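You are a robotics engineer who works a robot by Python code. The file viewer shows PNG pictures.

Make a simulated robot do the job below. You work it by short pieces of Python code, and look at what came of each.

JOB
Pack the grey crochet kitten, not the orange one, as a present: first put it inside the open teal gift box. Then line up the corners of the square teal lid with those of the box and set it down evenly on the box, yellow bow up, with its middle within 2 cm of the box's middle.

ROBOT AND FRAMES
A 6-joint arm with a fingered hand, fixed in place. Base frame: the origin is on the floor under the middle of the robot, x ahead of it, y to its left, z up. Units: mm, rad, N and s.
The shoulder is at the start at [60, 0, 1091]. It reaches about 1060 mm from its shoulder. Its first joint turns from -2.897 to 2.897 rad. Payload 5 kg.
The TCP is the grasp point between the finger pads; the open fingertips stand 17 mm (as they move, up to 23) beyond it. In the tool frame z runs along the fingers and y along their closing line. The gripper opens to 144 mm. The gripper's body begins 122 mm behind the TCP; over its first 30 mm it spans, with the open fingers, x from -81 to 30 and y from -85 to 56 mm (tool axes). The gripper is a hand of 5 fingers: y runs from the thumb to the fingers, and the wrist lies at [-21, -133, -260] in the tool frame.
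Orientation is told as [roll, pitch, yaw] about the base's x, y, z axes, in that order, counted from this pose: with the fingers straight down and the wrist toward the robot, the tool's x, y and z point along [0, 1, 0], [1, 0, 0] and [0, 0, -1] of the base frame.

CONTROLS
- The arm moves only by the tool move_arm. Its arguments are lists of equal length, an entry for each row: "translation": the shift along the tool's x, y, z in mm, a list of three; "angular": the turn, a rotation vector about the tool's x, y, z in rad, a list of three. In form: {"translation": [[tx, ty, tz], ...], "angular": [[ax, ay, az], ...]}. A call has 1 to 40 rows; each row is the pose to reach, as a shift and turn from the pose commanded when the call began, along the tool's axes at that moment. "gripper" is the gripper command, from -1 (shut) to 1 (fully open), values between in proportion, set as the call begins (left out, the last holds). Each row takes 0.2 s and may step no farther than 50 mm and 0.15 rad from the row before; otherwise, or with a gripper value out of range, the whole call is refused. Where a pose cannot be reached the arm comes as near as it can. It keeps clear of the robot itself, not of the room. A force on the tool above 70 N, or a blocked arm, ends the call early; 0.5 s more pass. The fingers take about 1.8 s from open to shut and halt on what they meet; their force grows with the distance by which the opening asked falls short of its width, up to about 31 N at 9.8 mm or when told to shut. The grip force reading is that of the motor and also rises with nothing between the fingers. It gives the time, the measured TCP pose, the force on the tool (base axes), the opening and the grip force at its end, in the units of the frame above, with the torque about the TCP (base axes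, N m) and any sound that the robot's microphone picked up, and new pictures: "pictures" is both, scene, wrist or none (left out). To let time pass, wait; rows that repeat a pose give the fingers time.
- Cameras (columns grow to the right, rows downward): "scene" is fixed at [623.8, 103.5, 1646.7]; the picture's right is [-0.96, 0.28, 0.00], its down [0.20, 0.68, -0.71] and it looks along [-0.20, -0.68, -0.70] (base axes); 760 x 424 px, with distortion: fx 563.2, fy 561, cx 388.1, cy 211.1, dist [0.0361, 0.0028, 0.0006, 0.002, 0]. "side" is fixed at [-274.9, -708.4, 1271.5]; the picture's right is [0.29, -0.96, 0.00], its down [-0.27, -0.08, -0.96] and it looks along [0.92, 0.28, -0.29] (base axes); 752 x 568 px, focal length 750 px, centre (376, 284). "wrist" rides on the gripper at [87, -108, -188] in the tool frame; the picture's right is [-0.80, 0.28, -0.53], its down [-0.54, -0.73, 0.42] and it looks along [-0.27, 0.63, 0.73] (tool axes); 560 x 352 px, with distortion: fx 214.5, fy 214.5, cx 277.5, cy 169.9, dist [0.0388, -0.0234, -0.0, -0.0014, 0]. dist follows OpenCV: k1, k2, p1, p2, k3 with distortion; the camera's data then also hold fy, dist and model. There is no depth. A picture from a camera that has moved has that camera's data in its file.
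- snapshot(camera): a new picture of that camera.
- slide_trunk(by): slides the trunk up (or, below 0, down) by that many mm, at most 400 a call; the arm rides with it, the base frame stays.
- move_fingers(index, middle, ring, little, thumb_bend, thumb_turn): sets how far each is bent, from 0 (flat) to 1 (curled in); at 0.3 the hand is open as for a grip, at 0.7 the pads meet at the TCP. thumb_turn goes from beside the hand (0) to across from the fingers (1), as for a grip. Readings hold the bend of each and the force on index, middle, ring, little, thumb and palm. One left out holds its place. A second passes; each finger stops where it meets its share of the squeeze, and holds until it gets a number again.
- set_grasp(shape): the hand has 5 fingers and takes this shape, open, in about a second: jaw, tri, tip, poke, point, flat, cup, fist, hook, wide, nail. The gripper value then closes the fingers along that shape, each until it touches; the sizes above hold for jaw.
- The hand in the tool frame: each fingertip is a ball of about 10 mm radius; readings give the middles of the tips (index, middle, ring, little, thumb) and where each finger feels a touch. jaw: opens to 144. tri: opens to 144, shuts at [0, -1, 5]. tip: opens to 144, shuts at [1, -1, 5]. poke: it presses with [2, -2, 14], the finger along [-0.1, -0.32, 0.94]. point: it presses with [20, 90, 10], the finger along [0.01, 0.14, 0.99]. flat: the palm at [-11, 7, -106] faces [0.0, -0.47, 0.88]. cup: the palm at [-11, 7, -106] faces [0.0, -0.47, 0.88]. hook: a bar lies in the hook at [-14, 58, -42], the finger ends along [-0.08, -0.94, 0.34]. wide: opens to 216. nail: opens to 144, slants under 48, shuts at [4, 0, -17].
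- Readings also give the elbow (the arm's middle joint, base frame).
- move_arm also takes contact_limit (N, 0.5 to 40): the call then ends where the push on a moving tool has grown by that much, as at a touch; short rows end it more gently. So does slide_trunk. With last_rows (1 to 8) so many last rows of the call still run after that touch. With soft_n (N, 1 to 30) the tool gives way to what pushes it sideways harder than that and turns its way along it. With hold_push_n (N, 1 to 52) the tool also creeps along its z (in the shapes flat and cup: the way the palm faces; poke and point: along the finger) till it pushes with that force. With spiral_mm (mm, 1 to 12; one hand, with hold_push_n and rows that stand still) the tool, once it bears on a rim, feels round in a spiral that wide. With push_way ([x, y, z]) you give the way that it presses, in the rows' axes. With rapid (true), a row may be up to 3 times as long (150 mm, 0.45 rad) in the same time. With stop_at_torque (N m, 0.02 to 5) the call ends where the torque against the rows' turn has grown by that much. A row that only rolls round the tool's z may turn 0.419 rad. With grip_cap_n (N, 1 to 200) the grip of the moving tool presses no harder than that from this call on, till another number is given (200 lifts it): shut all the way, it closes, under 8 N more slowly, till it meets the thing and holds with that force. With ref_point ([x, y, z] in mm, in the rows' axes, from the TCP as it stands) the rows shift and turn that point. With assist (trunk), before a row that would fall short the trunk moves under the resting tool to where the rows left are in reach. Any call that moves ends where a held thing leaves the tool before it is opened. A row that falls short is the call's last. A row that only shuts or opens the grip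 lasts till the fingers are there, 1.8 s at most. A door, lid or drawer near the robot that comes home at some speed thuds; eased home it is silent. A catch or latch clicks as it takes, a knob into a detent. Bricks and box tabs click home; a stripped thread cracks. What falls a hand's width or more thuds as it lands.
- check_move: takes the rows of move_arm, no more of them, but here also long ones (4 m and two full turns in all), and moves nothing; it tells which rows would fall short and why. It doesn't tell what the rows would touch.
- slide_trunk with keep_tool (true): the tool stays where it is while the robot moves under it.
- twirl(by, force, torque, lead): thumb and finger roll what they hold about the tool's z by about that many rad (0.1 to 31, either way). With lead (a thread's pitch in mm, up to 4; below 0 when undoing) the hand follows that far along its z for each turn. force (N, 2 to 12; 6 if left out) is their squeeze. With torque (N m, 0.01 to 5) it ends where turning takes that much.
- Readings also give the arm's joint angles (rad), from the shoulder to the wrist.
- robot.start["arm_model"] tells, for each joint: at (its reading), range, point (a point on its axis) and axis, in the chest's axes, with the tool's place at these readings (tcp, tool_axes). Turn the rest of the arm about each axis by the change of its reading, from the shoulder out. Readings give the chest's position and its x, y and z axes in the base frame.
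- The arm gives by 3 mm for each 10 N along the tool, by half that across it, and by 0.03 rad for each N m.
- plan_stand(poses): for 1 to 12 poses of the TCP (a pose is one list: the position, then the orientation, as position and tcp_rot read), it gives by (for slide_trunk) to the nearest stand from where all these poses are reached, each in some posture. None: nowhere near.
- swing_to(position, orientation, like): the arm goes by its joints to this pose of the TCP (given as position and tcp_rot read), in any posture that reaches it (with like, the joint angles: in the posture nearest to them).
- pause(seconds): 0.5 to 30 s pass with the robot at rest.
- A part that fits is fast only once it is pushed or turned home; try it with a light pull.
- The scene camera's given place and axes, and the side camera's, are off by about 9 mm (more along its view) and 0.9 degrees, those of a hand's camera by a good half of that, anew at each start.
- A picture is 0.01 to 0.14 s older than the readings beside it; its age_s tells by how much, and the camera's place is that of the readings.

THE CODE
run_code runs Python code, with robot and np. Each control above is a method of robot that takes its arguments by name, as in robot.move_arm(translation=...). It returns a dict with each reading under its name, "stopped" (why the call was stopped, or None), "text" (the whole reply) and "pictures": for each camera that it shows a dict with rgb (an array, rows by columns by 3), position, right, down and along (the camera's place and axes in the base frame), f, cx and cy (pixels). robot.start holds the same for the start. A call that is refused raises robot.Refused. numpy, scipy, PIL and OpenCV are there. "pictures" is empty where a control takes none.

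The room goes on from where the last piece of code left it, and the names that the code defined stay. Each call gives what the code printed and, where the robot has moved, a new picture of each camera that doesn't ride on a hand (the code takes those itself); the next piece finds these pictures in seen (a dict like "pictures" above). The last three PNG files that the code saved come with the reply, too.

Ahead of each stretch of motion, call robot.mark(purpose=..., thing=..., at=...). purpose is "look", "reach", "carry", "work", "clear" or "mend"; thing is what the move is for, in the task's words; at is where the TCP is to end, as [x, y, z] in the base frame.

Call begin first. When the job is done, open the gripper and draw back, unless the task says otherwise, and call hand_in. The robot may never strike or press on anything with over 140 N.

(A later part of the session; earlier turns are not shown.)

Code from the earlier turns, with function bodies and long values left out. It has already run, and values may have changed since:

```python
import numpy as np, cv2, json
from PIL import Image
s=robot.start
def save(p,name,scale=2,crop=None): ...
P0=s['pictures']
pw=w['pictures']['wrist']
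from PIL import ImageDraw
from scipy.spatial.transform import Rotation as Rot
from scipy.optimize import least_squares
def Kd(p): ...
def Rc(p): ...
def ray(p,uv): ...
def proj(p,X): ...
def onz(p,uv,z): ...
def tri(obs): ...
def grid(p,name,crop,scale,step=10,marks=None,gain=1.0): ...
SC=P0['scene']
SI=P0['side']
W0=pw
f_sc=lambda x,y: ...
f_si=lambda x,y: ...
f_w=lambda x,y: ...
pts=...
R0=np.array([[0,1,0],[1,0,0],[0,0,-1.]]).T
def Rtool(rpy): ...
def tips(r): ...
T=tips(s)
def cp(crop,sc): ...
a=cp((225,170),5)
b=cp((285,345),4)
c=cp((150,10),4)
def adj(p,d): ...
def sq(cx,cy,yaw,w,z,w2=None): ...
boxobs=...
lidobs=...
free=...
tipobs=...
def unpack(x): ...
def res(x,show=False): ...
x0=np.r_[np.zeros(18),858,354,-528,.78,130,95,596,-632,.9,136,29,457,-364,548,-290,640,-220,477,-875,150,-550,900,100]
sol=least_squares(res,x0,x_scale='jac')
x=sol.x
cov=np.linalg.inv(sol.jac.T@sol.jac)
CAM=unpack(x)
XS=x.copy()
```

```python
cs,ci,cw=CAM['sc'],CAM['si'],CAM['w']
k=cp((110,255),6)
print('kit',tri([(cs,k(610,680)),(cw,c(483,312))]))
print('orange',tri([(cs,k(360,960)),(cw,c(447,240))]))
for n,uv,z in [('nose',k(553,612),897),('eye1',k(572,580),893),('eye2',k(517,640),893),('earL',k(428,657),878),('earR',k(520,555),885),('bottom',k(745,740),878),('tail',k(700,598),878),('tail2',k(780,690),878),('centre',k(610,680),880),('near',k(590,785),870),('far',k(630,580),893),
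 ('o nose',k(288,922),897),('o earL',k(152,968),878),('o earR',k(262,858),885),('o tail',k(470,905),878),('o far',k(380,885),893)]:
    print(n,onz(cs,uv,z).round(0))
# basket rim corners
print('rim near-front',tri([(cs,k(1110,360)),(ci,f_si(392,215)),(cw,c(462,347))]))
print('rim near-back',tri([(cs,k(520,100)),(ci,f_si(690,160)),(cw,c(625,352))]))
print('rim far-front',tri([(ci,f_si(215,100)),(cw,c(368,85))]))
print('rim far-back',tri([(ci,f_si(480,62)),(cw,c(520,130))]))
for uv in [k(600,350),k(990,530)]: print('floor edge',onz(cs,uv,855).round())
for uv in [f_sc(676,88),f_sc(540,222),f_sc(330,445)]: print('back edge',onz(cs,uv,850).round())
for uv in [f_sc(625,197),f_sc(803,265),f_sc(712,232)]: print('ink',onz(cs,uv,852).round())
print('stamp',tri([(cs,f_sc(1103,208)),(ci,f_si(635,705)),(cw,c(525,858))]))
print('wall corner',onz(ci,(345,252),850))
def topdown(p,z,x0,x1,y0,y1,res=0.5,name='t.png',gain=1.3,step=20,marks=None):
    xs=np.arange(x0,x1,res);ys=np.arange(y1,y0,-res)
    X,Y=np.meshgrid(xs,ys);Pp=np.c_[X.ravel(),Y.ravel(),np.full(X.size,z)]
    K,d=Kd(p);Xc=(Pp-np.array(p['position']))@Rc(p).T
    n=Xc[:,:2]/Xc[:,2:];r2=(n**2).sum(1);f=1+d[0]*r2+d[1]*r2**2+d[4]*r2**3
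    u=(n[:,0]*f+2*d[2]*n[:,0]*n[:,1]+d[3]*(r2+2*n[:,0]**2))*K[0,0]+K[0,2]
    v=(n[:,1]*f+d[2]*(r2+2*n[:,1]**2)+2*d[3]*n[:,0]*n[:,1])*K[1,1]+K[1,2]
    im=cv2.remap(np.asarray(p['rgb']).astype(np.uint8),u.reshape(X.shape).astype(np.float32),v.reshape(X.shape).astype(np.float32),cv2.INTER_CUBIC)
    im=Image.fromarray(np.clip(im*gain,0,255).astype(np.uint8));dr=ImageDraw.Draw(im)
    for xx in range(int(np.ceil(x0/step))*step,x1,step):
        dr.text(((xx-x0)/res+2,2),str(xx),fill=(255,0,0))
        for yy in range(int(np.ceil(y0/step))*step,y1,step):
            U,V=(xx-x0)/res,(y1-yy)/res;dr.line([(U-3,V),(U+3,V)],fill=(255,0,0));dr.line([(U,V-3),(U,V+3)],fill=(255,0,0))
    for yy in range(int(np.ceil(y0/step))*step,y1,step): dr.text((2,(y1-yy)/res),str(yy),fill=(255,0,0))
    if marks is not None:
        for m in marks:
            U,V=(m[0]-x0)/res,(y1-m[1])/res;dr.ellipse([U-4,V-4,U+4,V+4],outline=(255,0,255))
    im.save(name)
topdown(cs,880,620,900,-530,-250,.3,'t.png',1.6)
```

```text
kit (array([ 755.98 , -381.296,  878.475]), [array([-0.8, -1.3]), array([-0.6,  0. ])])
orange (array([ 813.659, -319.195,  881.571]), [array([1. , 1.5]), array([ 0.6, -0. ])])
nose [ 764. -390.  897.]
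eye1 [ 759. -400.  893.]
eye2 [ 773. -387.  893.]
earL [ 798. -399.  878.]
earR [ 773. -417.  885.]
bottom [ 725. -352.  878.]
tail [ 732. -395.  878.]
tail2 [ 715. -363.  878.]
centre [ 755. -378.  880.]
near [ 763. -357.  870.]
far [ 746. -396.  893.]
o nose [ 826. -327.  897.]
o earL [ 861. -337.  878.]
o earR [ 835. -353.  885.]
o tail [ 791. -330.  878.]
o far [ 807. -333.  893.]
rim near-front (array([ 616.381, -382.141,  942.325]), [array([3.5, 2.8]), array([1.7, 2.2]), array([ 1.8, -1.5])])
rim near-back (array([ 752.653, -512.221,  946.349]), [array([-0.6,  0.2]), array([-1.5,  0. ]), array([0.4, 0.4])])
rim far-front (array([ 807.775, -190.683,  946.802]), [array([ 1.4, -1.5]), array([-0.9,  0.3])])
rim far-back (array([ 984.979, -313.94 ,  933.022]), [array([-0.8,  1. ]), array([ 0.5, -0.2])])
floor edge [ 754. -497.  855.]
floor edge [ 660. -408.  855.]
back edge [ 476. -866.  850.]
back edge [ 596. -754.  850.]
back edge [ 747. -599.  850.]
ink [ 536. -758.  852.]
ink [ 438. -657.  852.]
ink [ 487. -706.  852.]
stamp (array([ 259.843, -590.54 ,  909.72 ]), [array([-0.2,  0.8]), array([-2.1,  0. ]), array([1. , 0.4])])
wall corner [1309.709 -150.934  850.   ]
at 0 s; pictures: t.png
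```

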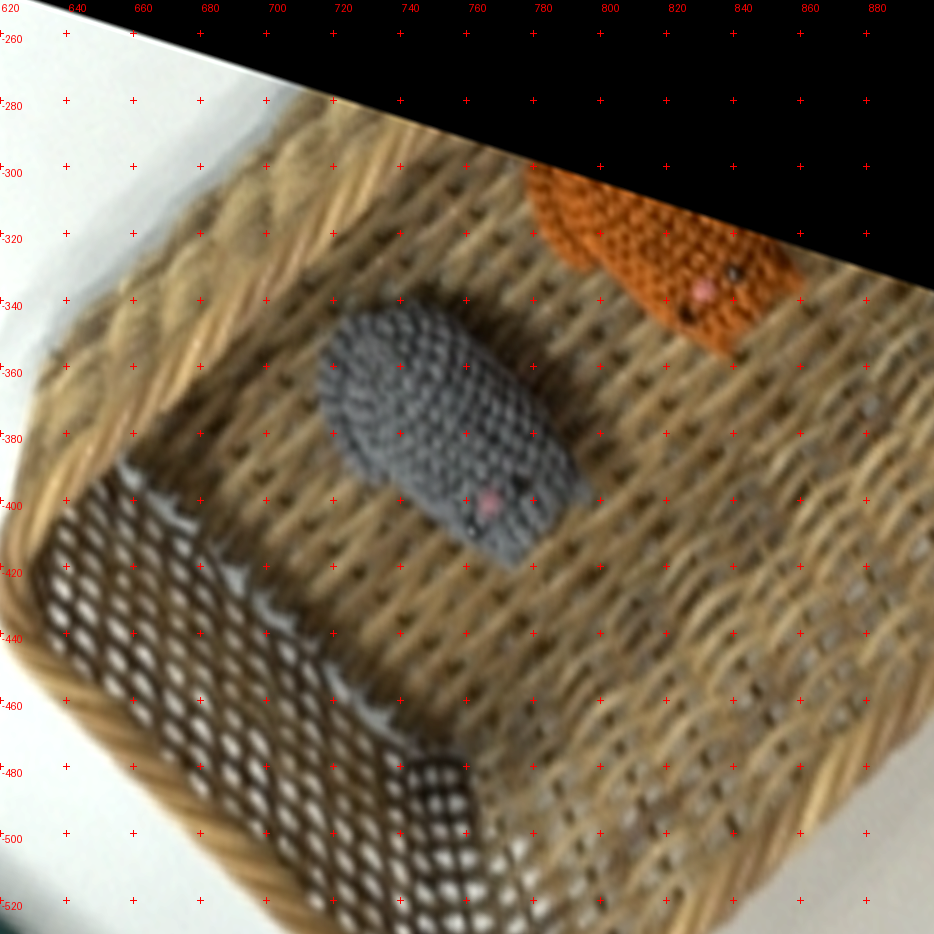

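```python
hs=cp((520,0),6);hi=cp((10,0),3.5)
Rt=Rtool(s['tcp_rot']);p0=np.array(s['position'])
def tool(X,r=s): return (X-np.array(r['position']))@Rtool(r['tcp_rot'])
for n,u1,u2 in [('idx tip',(288,700),(672,730)),('idx DIP',(352,632),(645,635)),('idx PIP',(440,488),(592,465)),('mid PIP',(262,420),(770,425)),('mid DIP',(215,590),(790,620)),('th IP',(925,470),(182,715)),('th MCP',(945,310),(190,385)),('th tip',(905,548),(180,925))]:
    X,e=tri([(cs,hs(*u1)),(ci,hi(*u2))]);print(n,tool(X).round(0),e)
def onx(p,uv,xt,r=s):
    o,d=ray(p,uv);Rt=Rtool(r['tcp_rot']);o=(o-np.array(r['position']))@Rt;d=d@Rt;return o+d*(xt-o[0])/d[0]
print('idx MCP',onx(cs,hs(610,215),12).round(),'mid MCP',onx(cs,hs(490,160),-14).round())
am=s['arm_model']
AT=np.array(am['at']);AX=np.array(am['axis']);PT=np.array(am['point']);RG=np.array(am['range'])
CH=np.array(s['chest position'])
def fk(q,ch=CH,full=False):
    R=np.eye(3);t=np.zeros(3);pts=[]
    for i in range(7):
        pts.append(R@PT[i]+t+ch)
        if i==2: continue
        Ri=Rot.from_rotvec(AX[i]/np.linalg.norm(AX[i])*(q[i]-AT[i])).as_matrix()
        t=t+R@(PT[i]-Ri@PT[i]);R=R@Ri
    p=R@np.array(am['tcp'])+t+ch;Rt=R@np.array(am['tool_axes']).T
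    return (p,Rt,pts) if full else (p,Rt)
def ik(p,Rt,q0,ch=CH):
    idx=[0,1,3,4,5,6]
    def f(y):
        q=np.zeros(7);q[idx]=y;pp,RR=fk(q,ch)
        return np.r_[pp-p,300*Rot.from_matrix(RR@Rt.T).as_rotvec()]
    r=least_squares(f,np.clip(np.array(q0)[idx],RG[idx,0]+1e-4,RG[idx,1]-1e-4),bounds=(RG[idx,0],RG[idx,1]))
    q=np.zeros(7);q[idx]=r.x;return q,np.linalg.norm(r.fun)
def ori(yaw,roll=0,pitch=0):
    # yaw about base z; roll>0 leans the wrist toward tool +x; pitch>0 leans the wrist toward tool +y
    return Rot.from_euler('z',yaw,degrees=True).as_matrix()@R0@Rot.from_euler('y',-roll,degrees=True).as_matrix()@Rot.from_euler('x',pitch,degrees=True).as_matrix()
print(ori(0,15)@np.array([0,0,-260]),ori(0,0,15)@np.array([0,0,-260]))
for n,p,o in [('kit',(750,-373,880),(45,10)),('kit',(750,-373,880),(45,15)),('kit',(750,-373,880),(45,20)),('kit up',(750,-373,1020),(45,20)),('box',(359,-521,900),(45,0)),('box',(359,-521,900),(-45,0)),
  ('lid',(598.6,-624.3,868),(50.7,30)),('lid',(598.6,-624.3,868),(50.7,35)),('lid',(598.6,-624.3,868),(-129.3,-12)),('lid',(598.6,-624.3,868),(-129.3,-18)),('box',(359,-521,935),(-134.8,-15)),('knot',(598.6,-624.3,895),(-39.3,0))]:
    best=None
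    q,e=ik(np.array(p,float),ori(*o),AT)
    if e>1:
        for _ in range(10):
            q2,e2=ik(np.array(p,float),ori(*o),AT+np.random.randn(7)*np.array([.3,.3,0,.3,1,.3,2.5]))
            if e2<e-.5:q,e=q2,e2
    print(n,o,q.round(2),round(e,1))
```

```text
idx tip [ 9. 82.  4.] [array([1.4, 1.2]), array([ 3.2, -1.6])]
idx DIP [ 11.  74. -16.] [array([0.2, 0.2]), array([ 0.5, -0.3])]
idx PIP [ 12.  62. -51.] [array([0.6, 0.5]), array([ 1.3, -0.7])]
mid PIP [-13.  92. -58.] [array([1.3, 1.6]), array([ 3.1, -2.3])]
mid DIP [-11.  96. -17.] [array([0.6, 0.6]), array([ 1.4, -0.9])]
th IP [  5. -72. -26.] [array([-0.8, -0.3]), array([-2.1,  0.3])]
th MCP [ 10. -54. -72.] [array([-0.5, -0.2]), array([-1.4,  0.2])]
th tip [ -2. -85.   3.] [array([0.1, 0. ]), array([ 0.1, -0. ])]
idx MCP [  12.   42. -112.] mid MCP [ -14.   54. -114.]
[  0.     67.293 251.141] [ 67.293   0.    251.141]
kit (45, 10) [ 0.66  1.08  0.    0.79  0.33  1.32 -2.14] 0.0
kit (45, 15) [ 0.66  0.99  0.    0.97  0.44  1.16 -2.21] 0.0
kit (45, 20) [ 0.65  0.91  0.    1.11  0.55  1.02 -2.3 ] 0.0
kit up (45, 20) [ 0.65  0.79  0.    0.97  0.35  1.25 -2.15] 0.0
box (45, 0) [ 1.24  0.81  0.    1.22  0.04  1.75 -2.73] 0.0
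box (-45, 0) [ 1.17  0.34  0.    1.98  0.74  0.35 -1.21] 0.0
lid (50.7, 30) [ 1.06  1.24  0.    0.59  0.42  1.47 -2.81] 0.0
lid (50.7, 35) [ 1.07  1.14  0.    0.8   0.56  1.34 -2.93] 0.0
lid (-129.3, -12) [ 0.7   1.12  0.    0.76  2.81 -1.36 -0.86] 0.0
lid (-129.3, -18) [ 0.7   1.02  0.    0.97  2.67 -1.17 -0.76] 0.0
box (-134.8, -15) [ 0.83  0.33  0.    1.93 -1.18  0.97  1.99] 0.0
knot (-39.3, 0) [ 0.92  0.92  0.    1.04  0.1   0.66 -0.59] 0.0
at 0 s; pictures: none, as the robot has not moved
```

```python
robot.mark(purpose='reach',thing='grey crochet kitten',at=[752,-375,880])
r=robot.set_grasp(shape='tri');print(r['text']);r_tri=r
def snap(c): return robot.snapshot(camera=c)['pictures'][c]
def cal(p,c):
    i={'scene':0,'side':6,'wrist':12}[c];return adj(p,XS[i:i+6])
def shots():
    return [cal(snap(c),c) for c in('scene','side','wrist')]
A,B,Cw=shots();T1=tips(r)
grid(A,'a.png',(520,0,720,140),6,marks=proj(A,T1),gain=1.4)
grid(B,'b.png',(10,0,330,300),3.5,marks=proj(B,T1),gain=1.8)
```

```text
time: 0.9
position: [117.6, -440.2, 1174.0]
tcp_rot: [0.0, -0.001, 0.0]
force: [-0.6, -0.2, 1.1]
wrist_torque: [0.0, 0.01, -0.05]
opening: 142.3
grasp_force: 0.0
shape: tri
bend: [0.31, 0.3, 0.94, 0.92, 0.31, 0.97]
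finger forces: [0.0, 0.0, 0.1, 0.1, 0.1, 0.0]
fingertips: [[12.8, 81.6, 5.3], [-12.9, 82.4, 6.3], [-36.2, -10.3, -76.1], [-51.2, -13.2, -79.7], [-0.3, -83.1, 3.3]]
joint angles: [1.733, 0.045, 0.0, 1.641, 0.017, 1.918, -2.388]
elbow: [51.3, -52.4, 1442.9]
trunk travel left (down, up): [-500.0, 90.0]
chest position: [-0.9, 0.0, 1090.8]
chest axes: [[1.0, 0.0, 0.0005], [0.0, 1.0, 0.0007], [-0.0005, -0.0007, 1.0]]
at 1 s; pictures: scene, side, a.png, b.png
```

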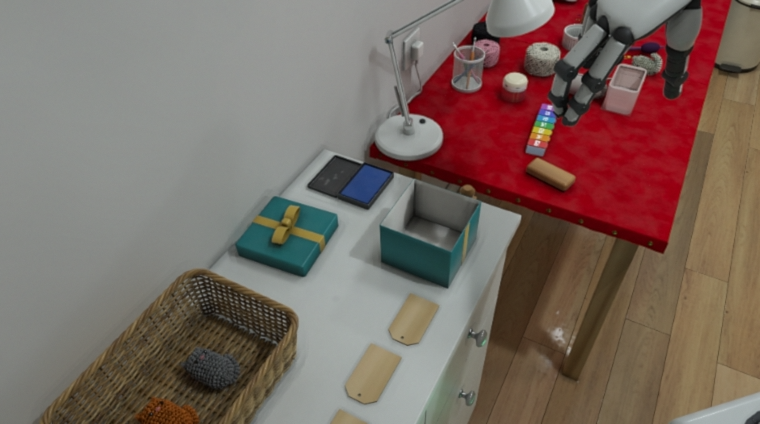

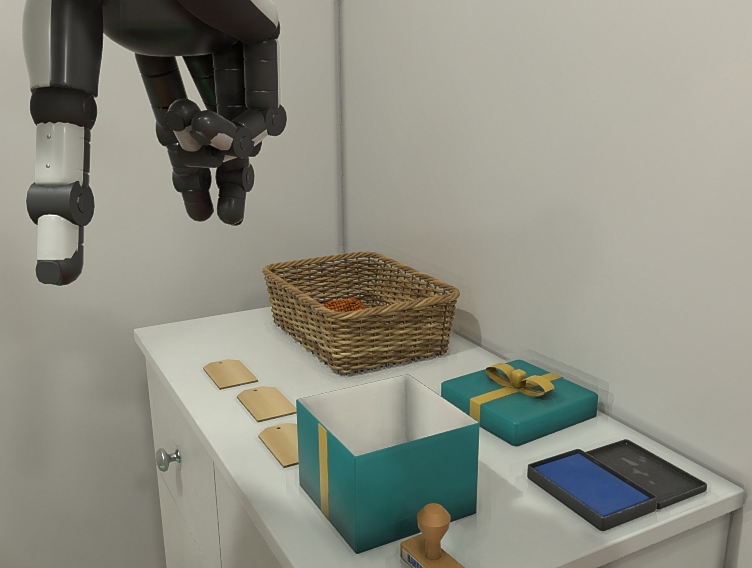

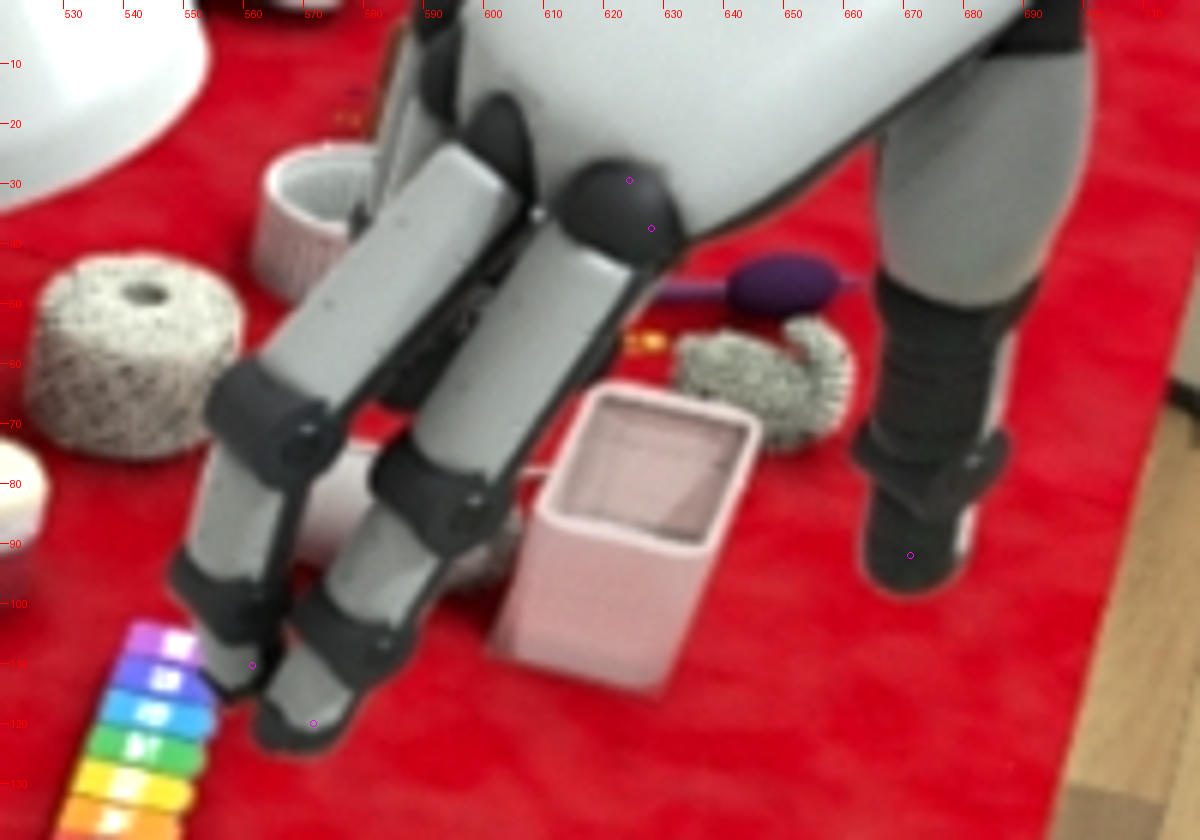

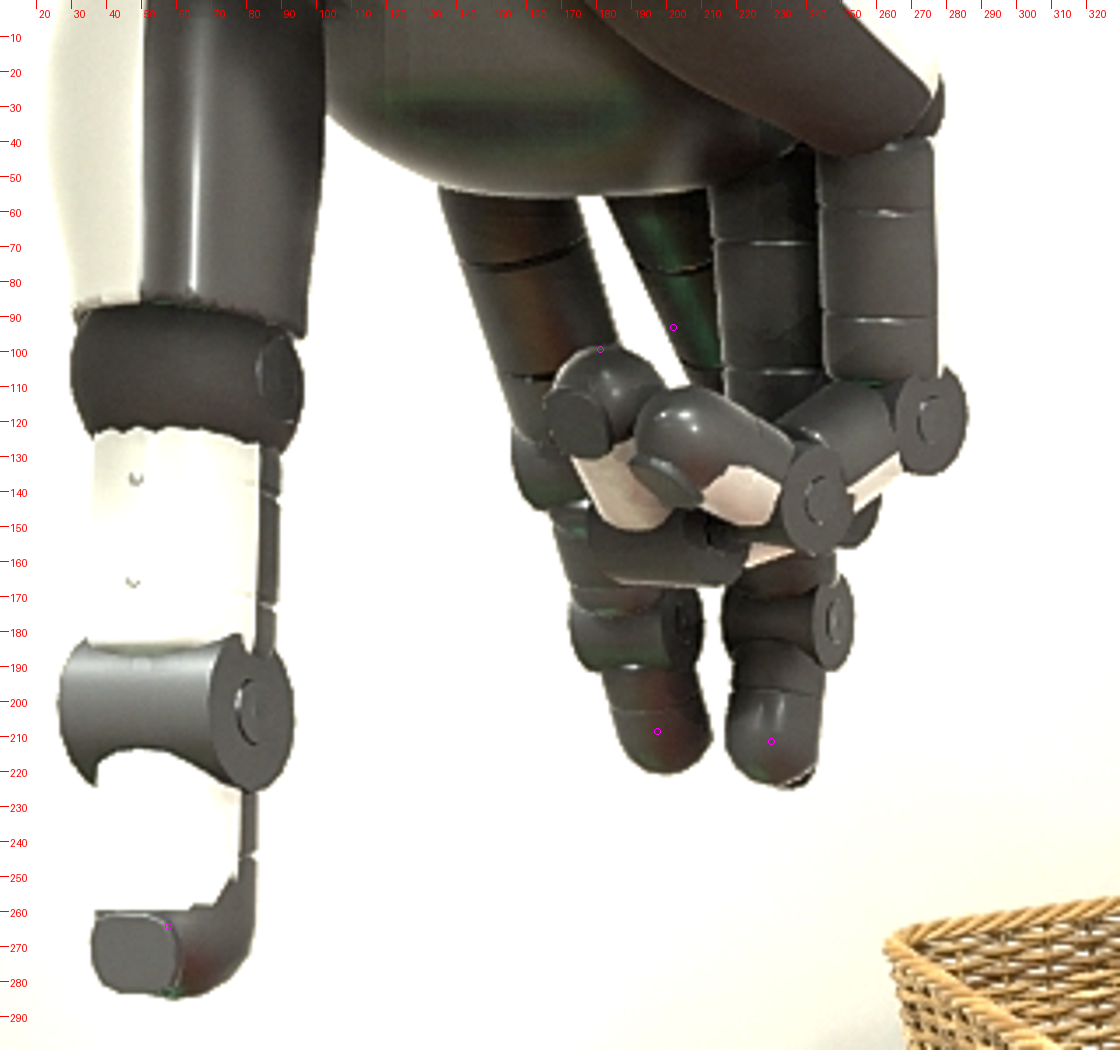

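```python
from scipy.spatial.transform import Slerp
from scipy.interpolate import CubicSpline,PchipInterpolator
def pose(r): return np.array(r['position'],float),Rtool(r['tcp_rot'])
def rows(cur,plist):
    p,R=cur
    return dict(translation=[list(map(float,R.T@(np.array(q)-p))) for q,Q in plist],angular=[list(map(float,Rot.from_matrix(R.T@Q).as_rotvec())) for q,Q in plist])
def bez(ctrl,t):
    P=[np.array(c,float) for c in ctrl]
    while len(P)>1: P=[(1-t)*a+t*b for a,b in zip(P[:-1],P[1:])]
    return P[0]
def path(cur,ctrl,Rend,vmax=42,wmax=.12,nmin=2,rspan=(0,1)):
    p,R=cur;ts=np.linspace(0,1,400);C=np.array([bez([p]+list(ctrl),t) for t in ts])
    L=np.r_[0,np.cumsum(np.linalg.norm(np.diff(C,axis=0),axis=1))];L=L+np.linspace(0,1e-6,400)
    sl=Slerp([0,1],Rot.from_matrix([R,Rend]))
    for n in range(nmin,41):
        tt=np.arange(1,n+1)/n
        # trapezoid speed profile
        a=.22;sv=np.where(tt<a,tt**2/(2*a),np.where(tt>1-a,1-a-(1-tt)**2/(2*a),tt-a/2))/(1-a)
        pl=[(np.array([np.interp(f*L[-1],L,C[:,j]) for j in range(3)]),sl(float(np.clip((f-rspan[0])/(rspan[1]-rspan[0]),0,1))).as_matrix()) for f in sv]
        al=[cur]+pl
        if max(np.linalg.norm(b[0]-a_[0]) for a_,b in zip(al,pl))<=vmax and max(Rot.from_matrix(a_[1].T@b[1]).magnitude() for a_,b in zip(al,pl))<=wmax: return pl
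    raise Exception('too long')
def gv(mm): return float(np.clip(-1+2*mm/144,-1,1))
def brief(r):
    for k in('stopped','time','position','tcp_rot','force','wrist_torque','opening','grasp_force','finger forces','fingertips','joint angles','chest position'): print(k,r.get(k))
    for l in r['text'].split('\n'):
        if l.split(':')[0] not in('time','position','tcp_rot','force','wrist_torque','opening','grasp_force','finger forces','fingertips','joint angles','chest position','shape','bend','elbow','chest axes','trunk travel left (down, up)'): print('>>',l)
cur=pose(r)
Rk=ori(45,15)
pl=path(cur,[(450,-420,1170),(700,-370,1090),(748,-371,995)],Rk)
print(len(pl))
ck=robot.check_move(**rows(cur,pl+[(np.array([754,-377,878.]),Rk)]));print(ck['text'])
```

```text
21
every row is in reach
fingertips at the last pose, as now bent (base frame): [[804.0, -312.0, 869.0], [822.0, -329.0, 874.0], [758.0, -394.0, 960.0], [766.0, -407.0, 968.0], [696.0, -436.0, 874.0]]
at 1 s; pictures: scene, side
```

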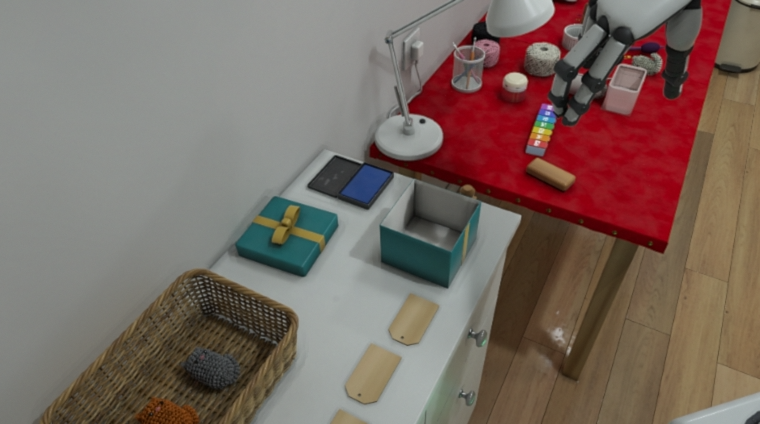

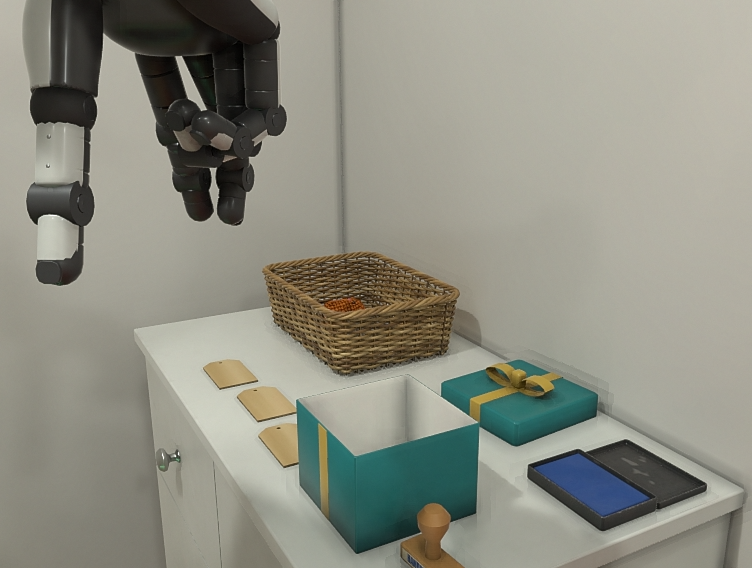

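```python
robot.mark(purpose='reach',thing='grey crochet kitten',at=[748,-371,995])
r=robot.move_arm(**rows(cur,pl),gripper=gv(64));brief(r);cmd=pl[-1]
r1=r;A1,B1,C1=shots();T1=tips(r)
grid(C1,'a.png',(130,40,430,300),4,marks=proj(C1,np.r_[T1,[[755,-378,880]]]),gain=1.3)
grid(A1,'b.png',(60,130,360,424),4,marks=proj(A1,T1),gain=1.3)
grid(B1,'c.png',(230,0,480,320),4,marks=proj(B1,T1),gain=1.3)
```

```text
stopped None
time 6.2
position [747.6, -370.5, 995.3]
tcp_rot [-0.262, 0.001, 0.784]
force [-0.3, -0.2, -0.9]
wrist_torque [0.01, 0.02, 0.02]
opening 62.5
grasp_force 0.1
finger forces [0.0, 0.0, 0.0, 0.1, 0.0, 0.0]
fingertips [[14.1, 42.2, 5.3], [-13.2, 41.5, 4.8], [-36.5, -10.5, -78.5], [-51.6, -11.5, -87.1], [-0.4, -43.4, 4.4]]
joint angles [0.656, 0.866, 0.0, 0.892, 0.302, 1.339, -2.122]
chest position [1.8, -0.8, 1091.1]
>> joints allow a turn about the tool's z of: [1.047, -0.175]
at 6 s; pictures: scene, side, a.png, b.png, c.png
```

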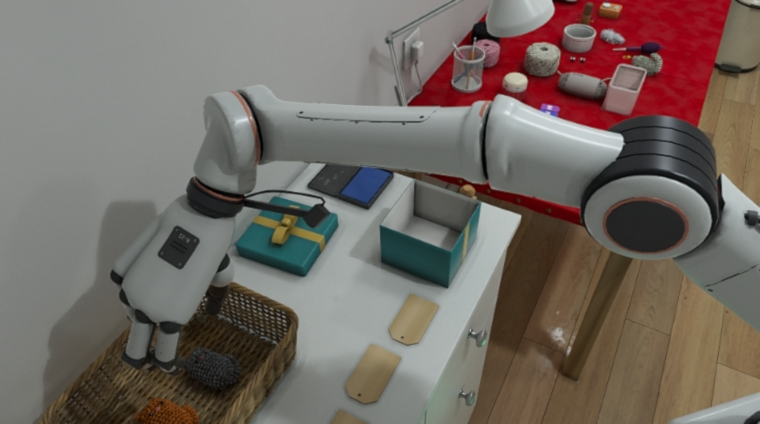

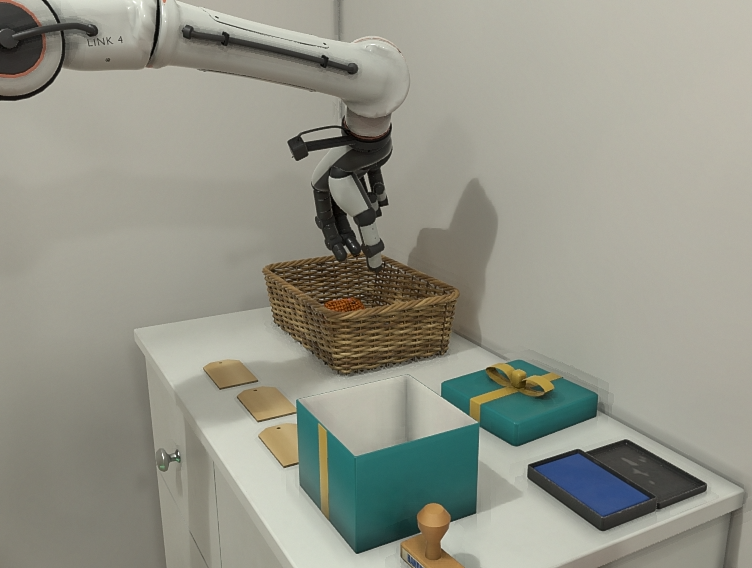

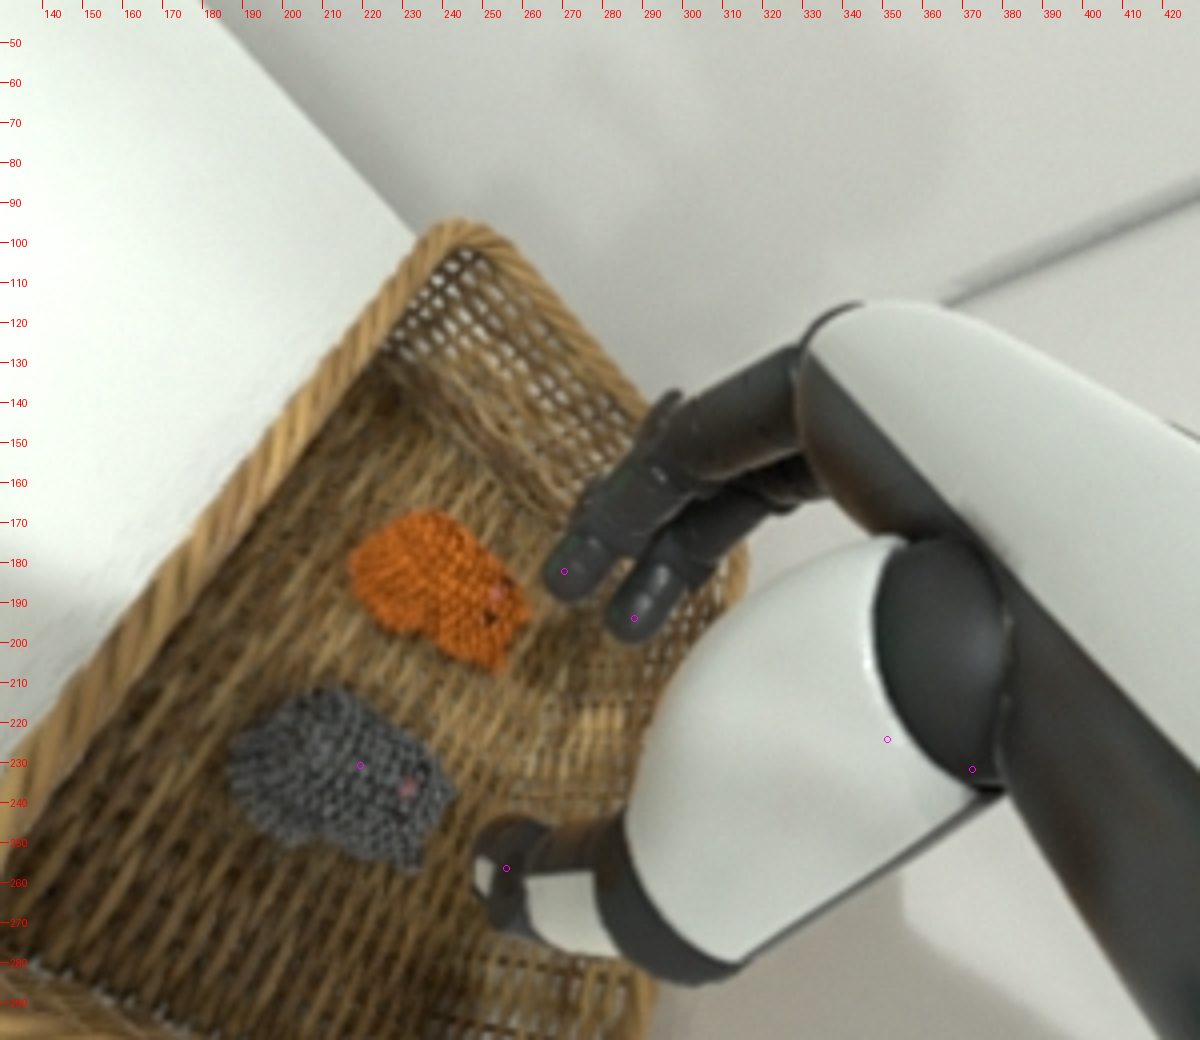

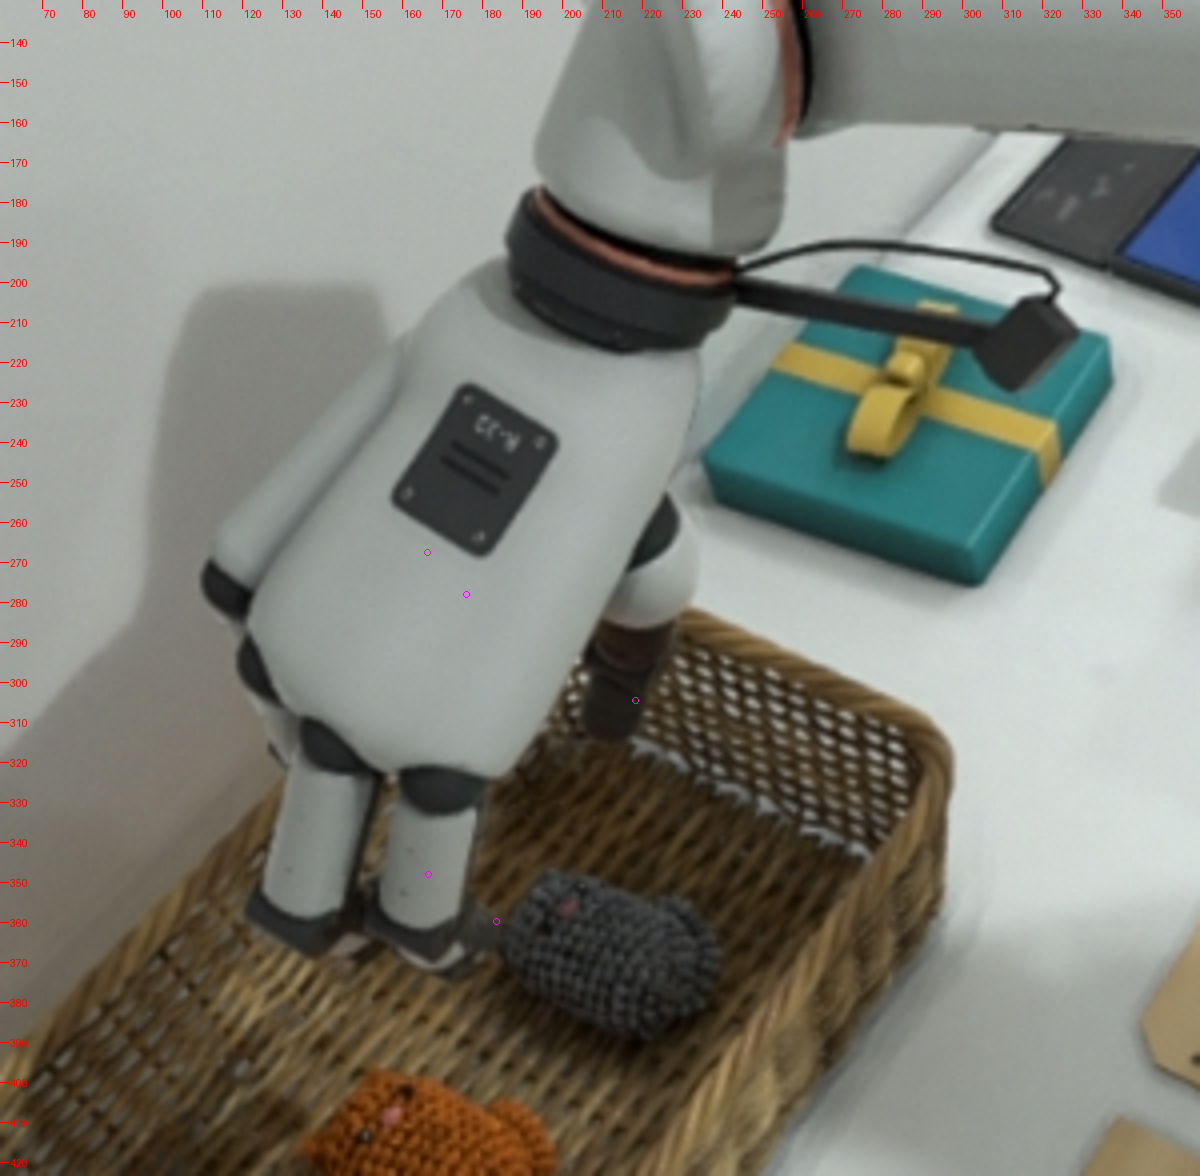

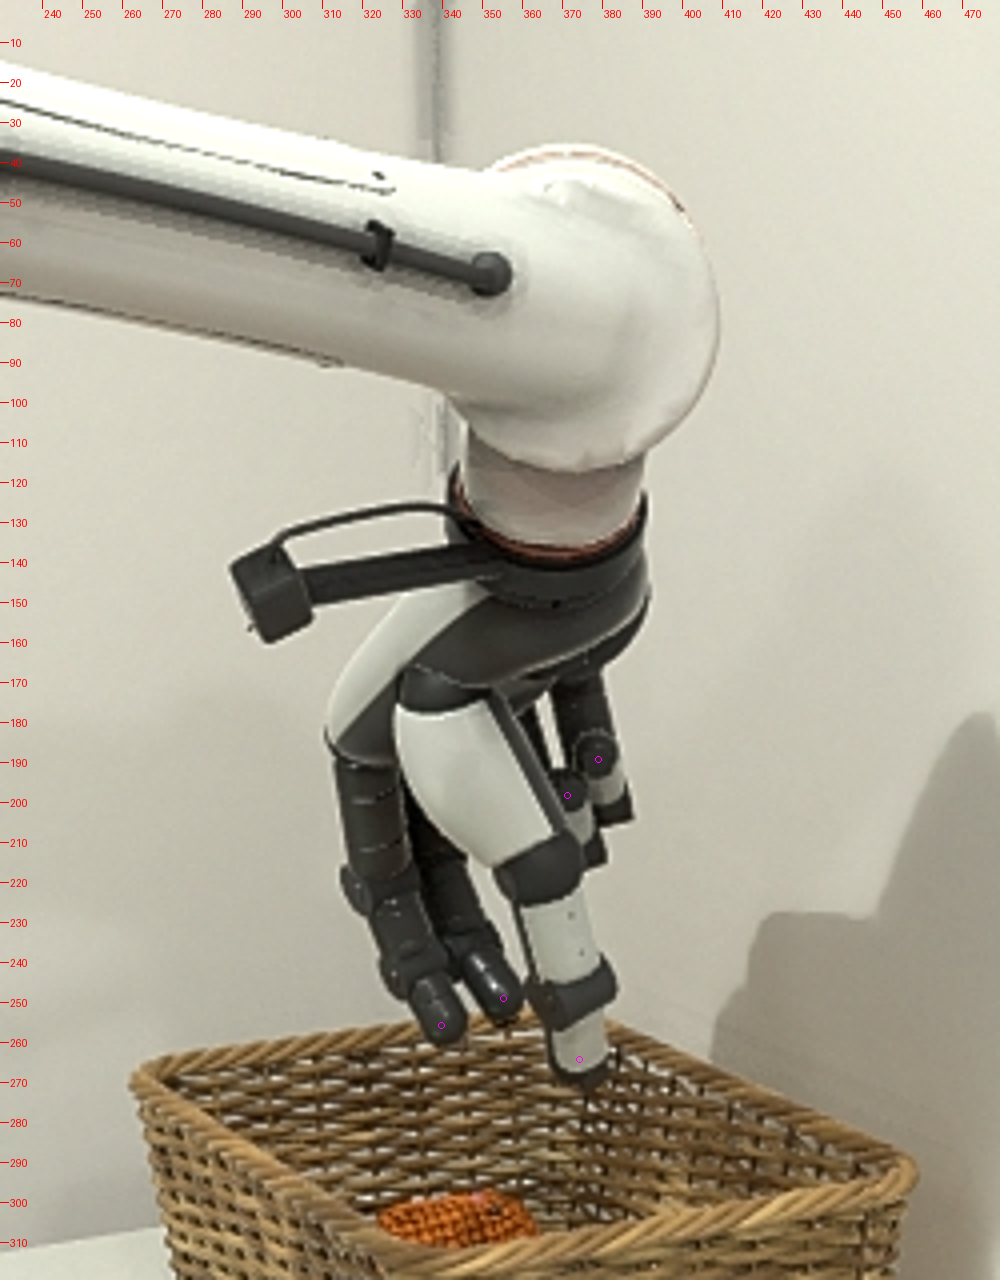

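```python
W1=snap('wrist')
grid(W1,'a.png',(0,0,560,352),2.5,step=20,gain=1.0)
grid(W1,'b.png',(175,155,275,270),9,gain=1.5)
grid(snap('scene'),'c.png',(115,290,255,424),8,gain=1.8)
```

```text
at 6 s; pictures: a.png, b.png, c.png
```

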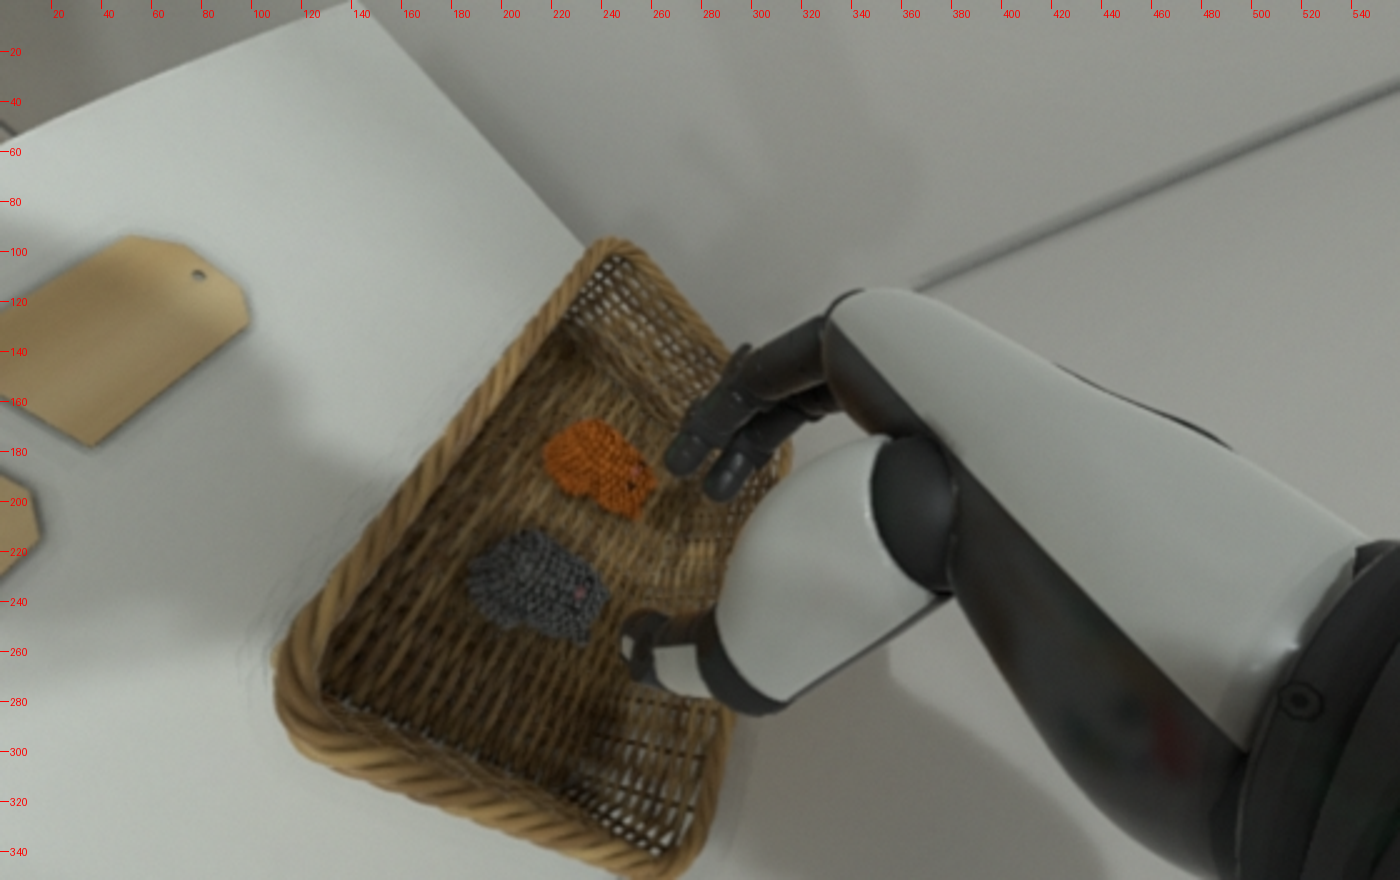

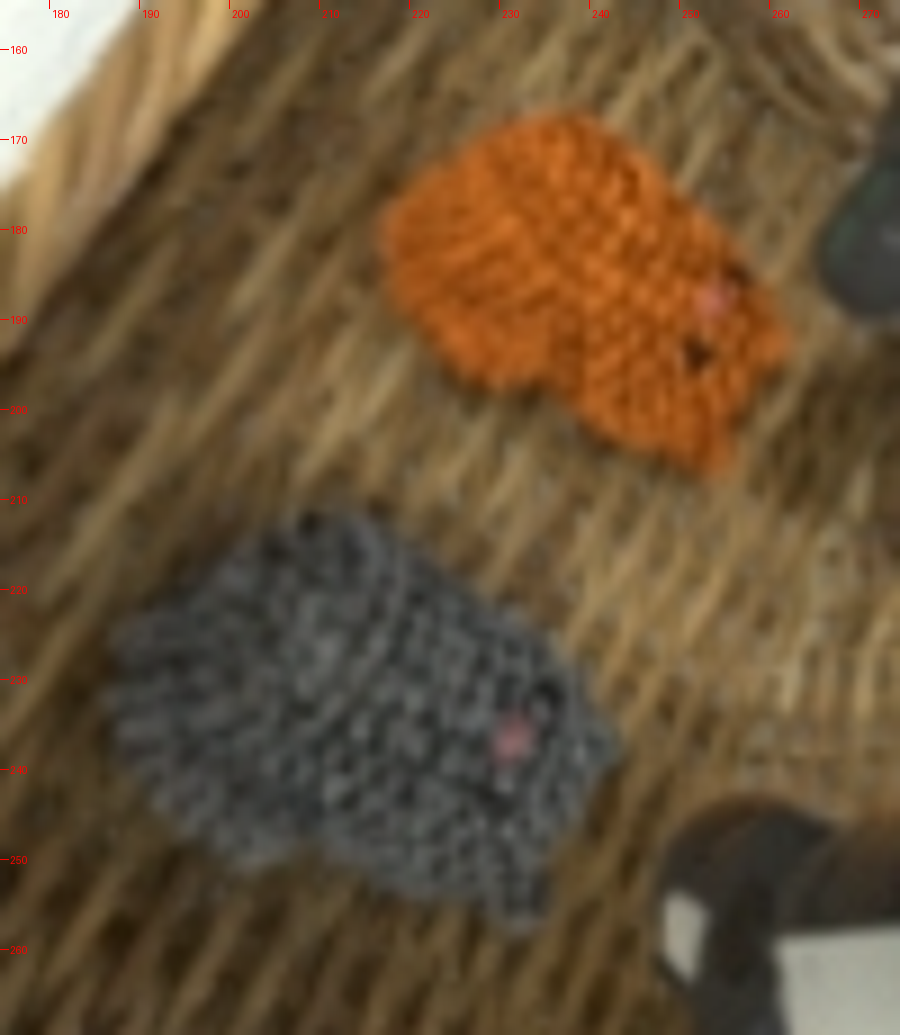

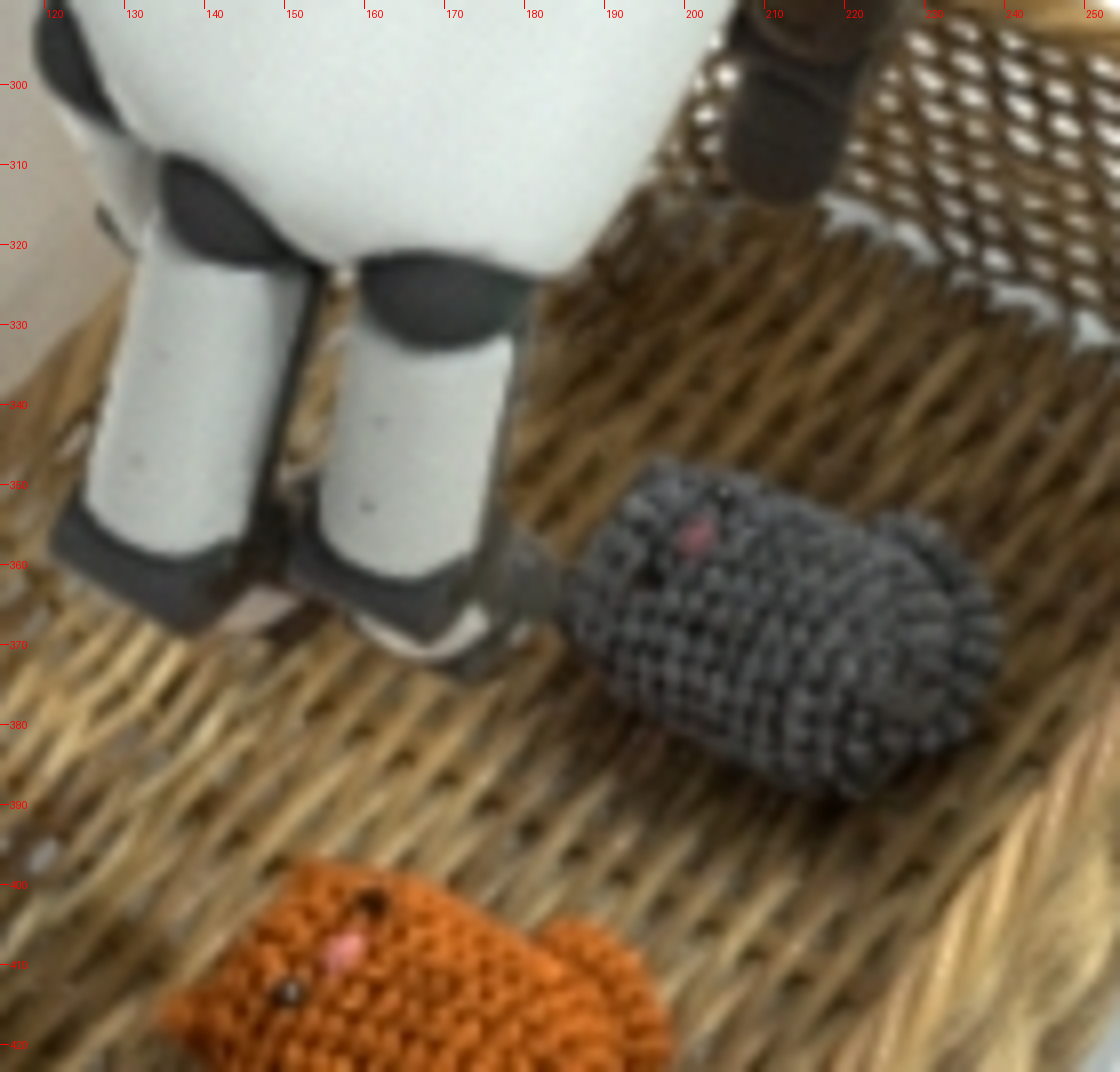

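```python
VIEW={'sc':('scene',SC),'si':('side',SI),'w':('wrist',W0),'w1':('wrist',W1)}
OFF={'scene':0,'side':6,'wrist':12}
wa=cp((0,0),2.5);wb=cp((175,155),9);sc_=cp((115,290),8);sb=cp((230,0),4)
free[2].append(('w1',wa(198,274)))
KNOWN=[(cam,T[i],np.array(uv),2.) for cam,i,uv in tipobs]
KNOWN+=[('sc',T1[4],sc_(790,140),1.5),('sc',T1[0],sc_(500,570),2),('si',T1[0],sb(441,1022),1),('si',T1[1],sb(501,998),1),('si',T1[4],sb(581,1058),1.2),
        ('w1',T1[0],np.array((271.5,182.5)),1.5),('w1',T1[1],np.array((287.5,193.5)),1.5)]
F3={'gnose':[('sc',sc_(697,537)),('w1',wb(514,741))],'geye2':[('sc',sc_(650,575)),('w1',wb(546,695))],'geye1':[('sc',sc_(720,498)),('w1',wb(495,800))],
    'onose':[('sc',sc_(345,950)),('w1',wb(712,300))],'oeye1':[('sc',sc_(372,903)),('w1',wb(699,354))],'oeye2':[('sc',sc_(288,992)),('w1',wb(737,275))],
    'oearR':[('sc',sc_(295,862)),('w1',wb(718,470))],'oearL':[('sc',sc_(165,1012)),('w1',wb(788,347))],'gearR':[('sc',sc_(658,460)),('w1',wb(525,928))],
    'camera':[]}
del F3['camera']
def BA(show=False):
    global XS,CAM,X3
    names=list(F3)
    def cams(x): return {k:adj(p,x[OFF[c]:OFF[c]+6]) for k,(c,p) in VIEW.items()}
    nf=29+2*len(free)
    def res(x,show=False):
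        C=cams(x);r=[]
        for i,k in((0,1),(6,1),(12,.55)):
            r+=list(x[i:i+3]/(k*np.array([5,5,9])))+list(x[i+3:i+6]/(k*0.01))
        zt=x[18];bx=x[19:24];ld=x[24:29]
        def add(tag,cam,X,uv,sg):
            e=proj(C[cam],X)[0]-uv;r.extend(e/sg)
            if show and np.abs(e).max()>1.2:print(tag,cam,e.round(1))
        for cam,i,t,uv in boxobs: add(('box',i,t),cam,sq(*bx[:4],zt+t*bx[4])[i],uv,.6)
        for cam,i,t,uv in lidobs: add(('lid',i,t),cam,sq(*ld[:4],zt+t*ld[4])[i],uv,1.)
        for j,o in enumerate(free):
            for cam,uv in o: add(('free',j),cam,np.array([x[29+2*j],x[30+2*j],zt+(2 if j<3 else 0)]),uv,1.)
        for j,n in enumerate(names):
            for cam,uv in F3[n]: add(n,cam,x[nf+3*j:nf+3*j+3],uv,.8)
        for cam,X,uv,sg in KNOWN: add(('tip',X.round()),cam,X,uv,sg)
        return np.array(r)
    C=cams(XS)
    x0=np.r_[XS[:nf],np.concatenate([tri([(C[c],uv) for c,uv in F3[n]])[0] for n in names])]
    sol=least_squares(res,x0,x_scale='jac');XS=sol.x;res(XS,True);CAM=cams(XS)
    X3={n:XS[nf+3*j:nf+3*j+3] for j,n in enumerate(names)}
    print(XS[:18].reshape(3,6));print(XS[18:29],np.degrees(XS[[21,26]]));print(np.sqrt(np.diag(np.linalg.inv(sol.jac.T@sol.jac)))[18:29])
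BA()
U=np.array([[1,1,0],[-1,1,0],[0,0,2**.5]])/2**.5
for n,X in X3.items(): print(n,X.round(1),(U@X).round(1))
topdown(CAM['w1'],878,660,880,-470,-260,.25,'a.png',1.6)
topdown(CAM['sc'],878,660,880,-470,-260,.25,'b.png',1.6)
```

```text
('tip', array([ 201., -480., 1175.])) si [ 1.1 -1.8]
('tip', array([ 199., -431., 1169.])) sc [1.9 1.5]
('tip', array([ 201., -457., 1168.])) sc [1.5 1.8]
('tip', array([  35., -442., 1171.])) w [ 0.7 -1.2]
('tip', array([ 769., -332.,  986.])) sc [1.7 1.8]
[[ 4.542  9.605 14.768  0.008 -0.002 -0.016]
 [-3.785  1.523  2.378 -0.001 -0.002 -0.008]
 [ 3.287 -3.134 -6.354  0.004 -0.007  0.005]]
[ 851.58   356.117 -521.365    0.788  128.592   96.63   593.61  -624.226    0.884  135.666   28.724] [45.148 50.677]
[1.067 0.89  0.793 0.003 0.485 0.51  1.445 1.058 0.006 0.794 0.76 ]
gnose [ 756.9 -389.   901.9] [ 260.2 -810.3  901.9]
geye2 [ 765.6 -384.4  900.6] [ 269.5 -813.2  900.6]
geye1 [ 752.5 -396.6  900.6] [ 251.7 -812.5  900.6]
onose [ 818.6 -327.5  901.6] [ 347.3 -810.4  901.6]
oeye1 [ 814.9 -336.4  898.8] [ 338.3 -814.1  898.8]
oeye2 [ 828.1 -323.6  899.8] [ 356.7 -814.4  899.8]
oearR [ 832.  -359.   879.6] [ 334.5 -842.2  879.6]
oearL [ 853.6 -337.4  881.9] [ 365.  -842.2  881.9]
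gearR [ 766.2 -420.9  881.8] [ 244.2 -839.4  881.8]
at 6 s; pictures: a.png, b.png
```

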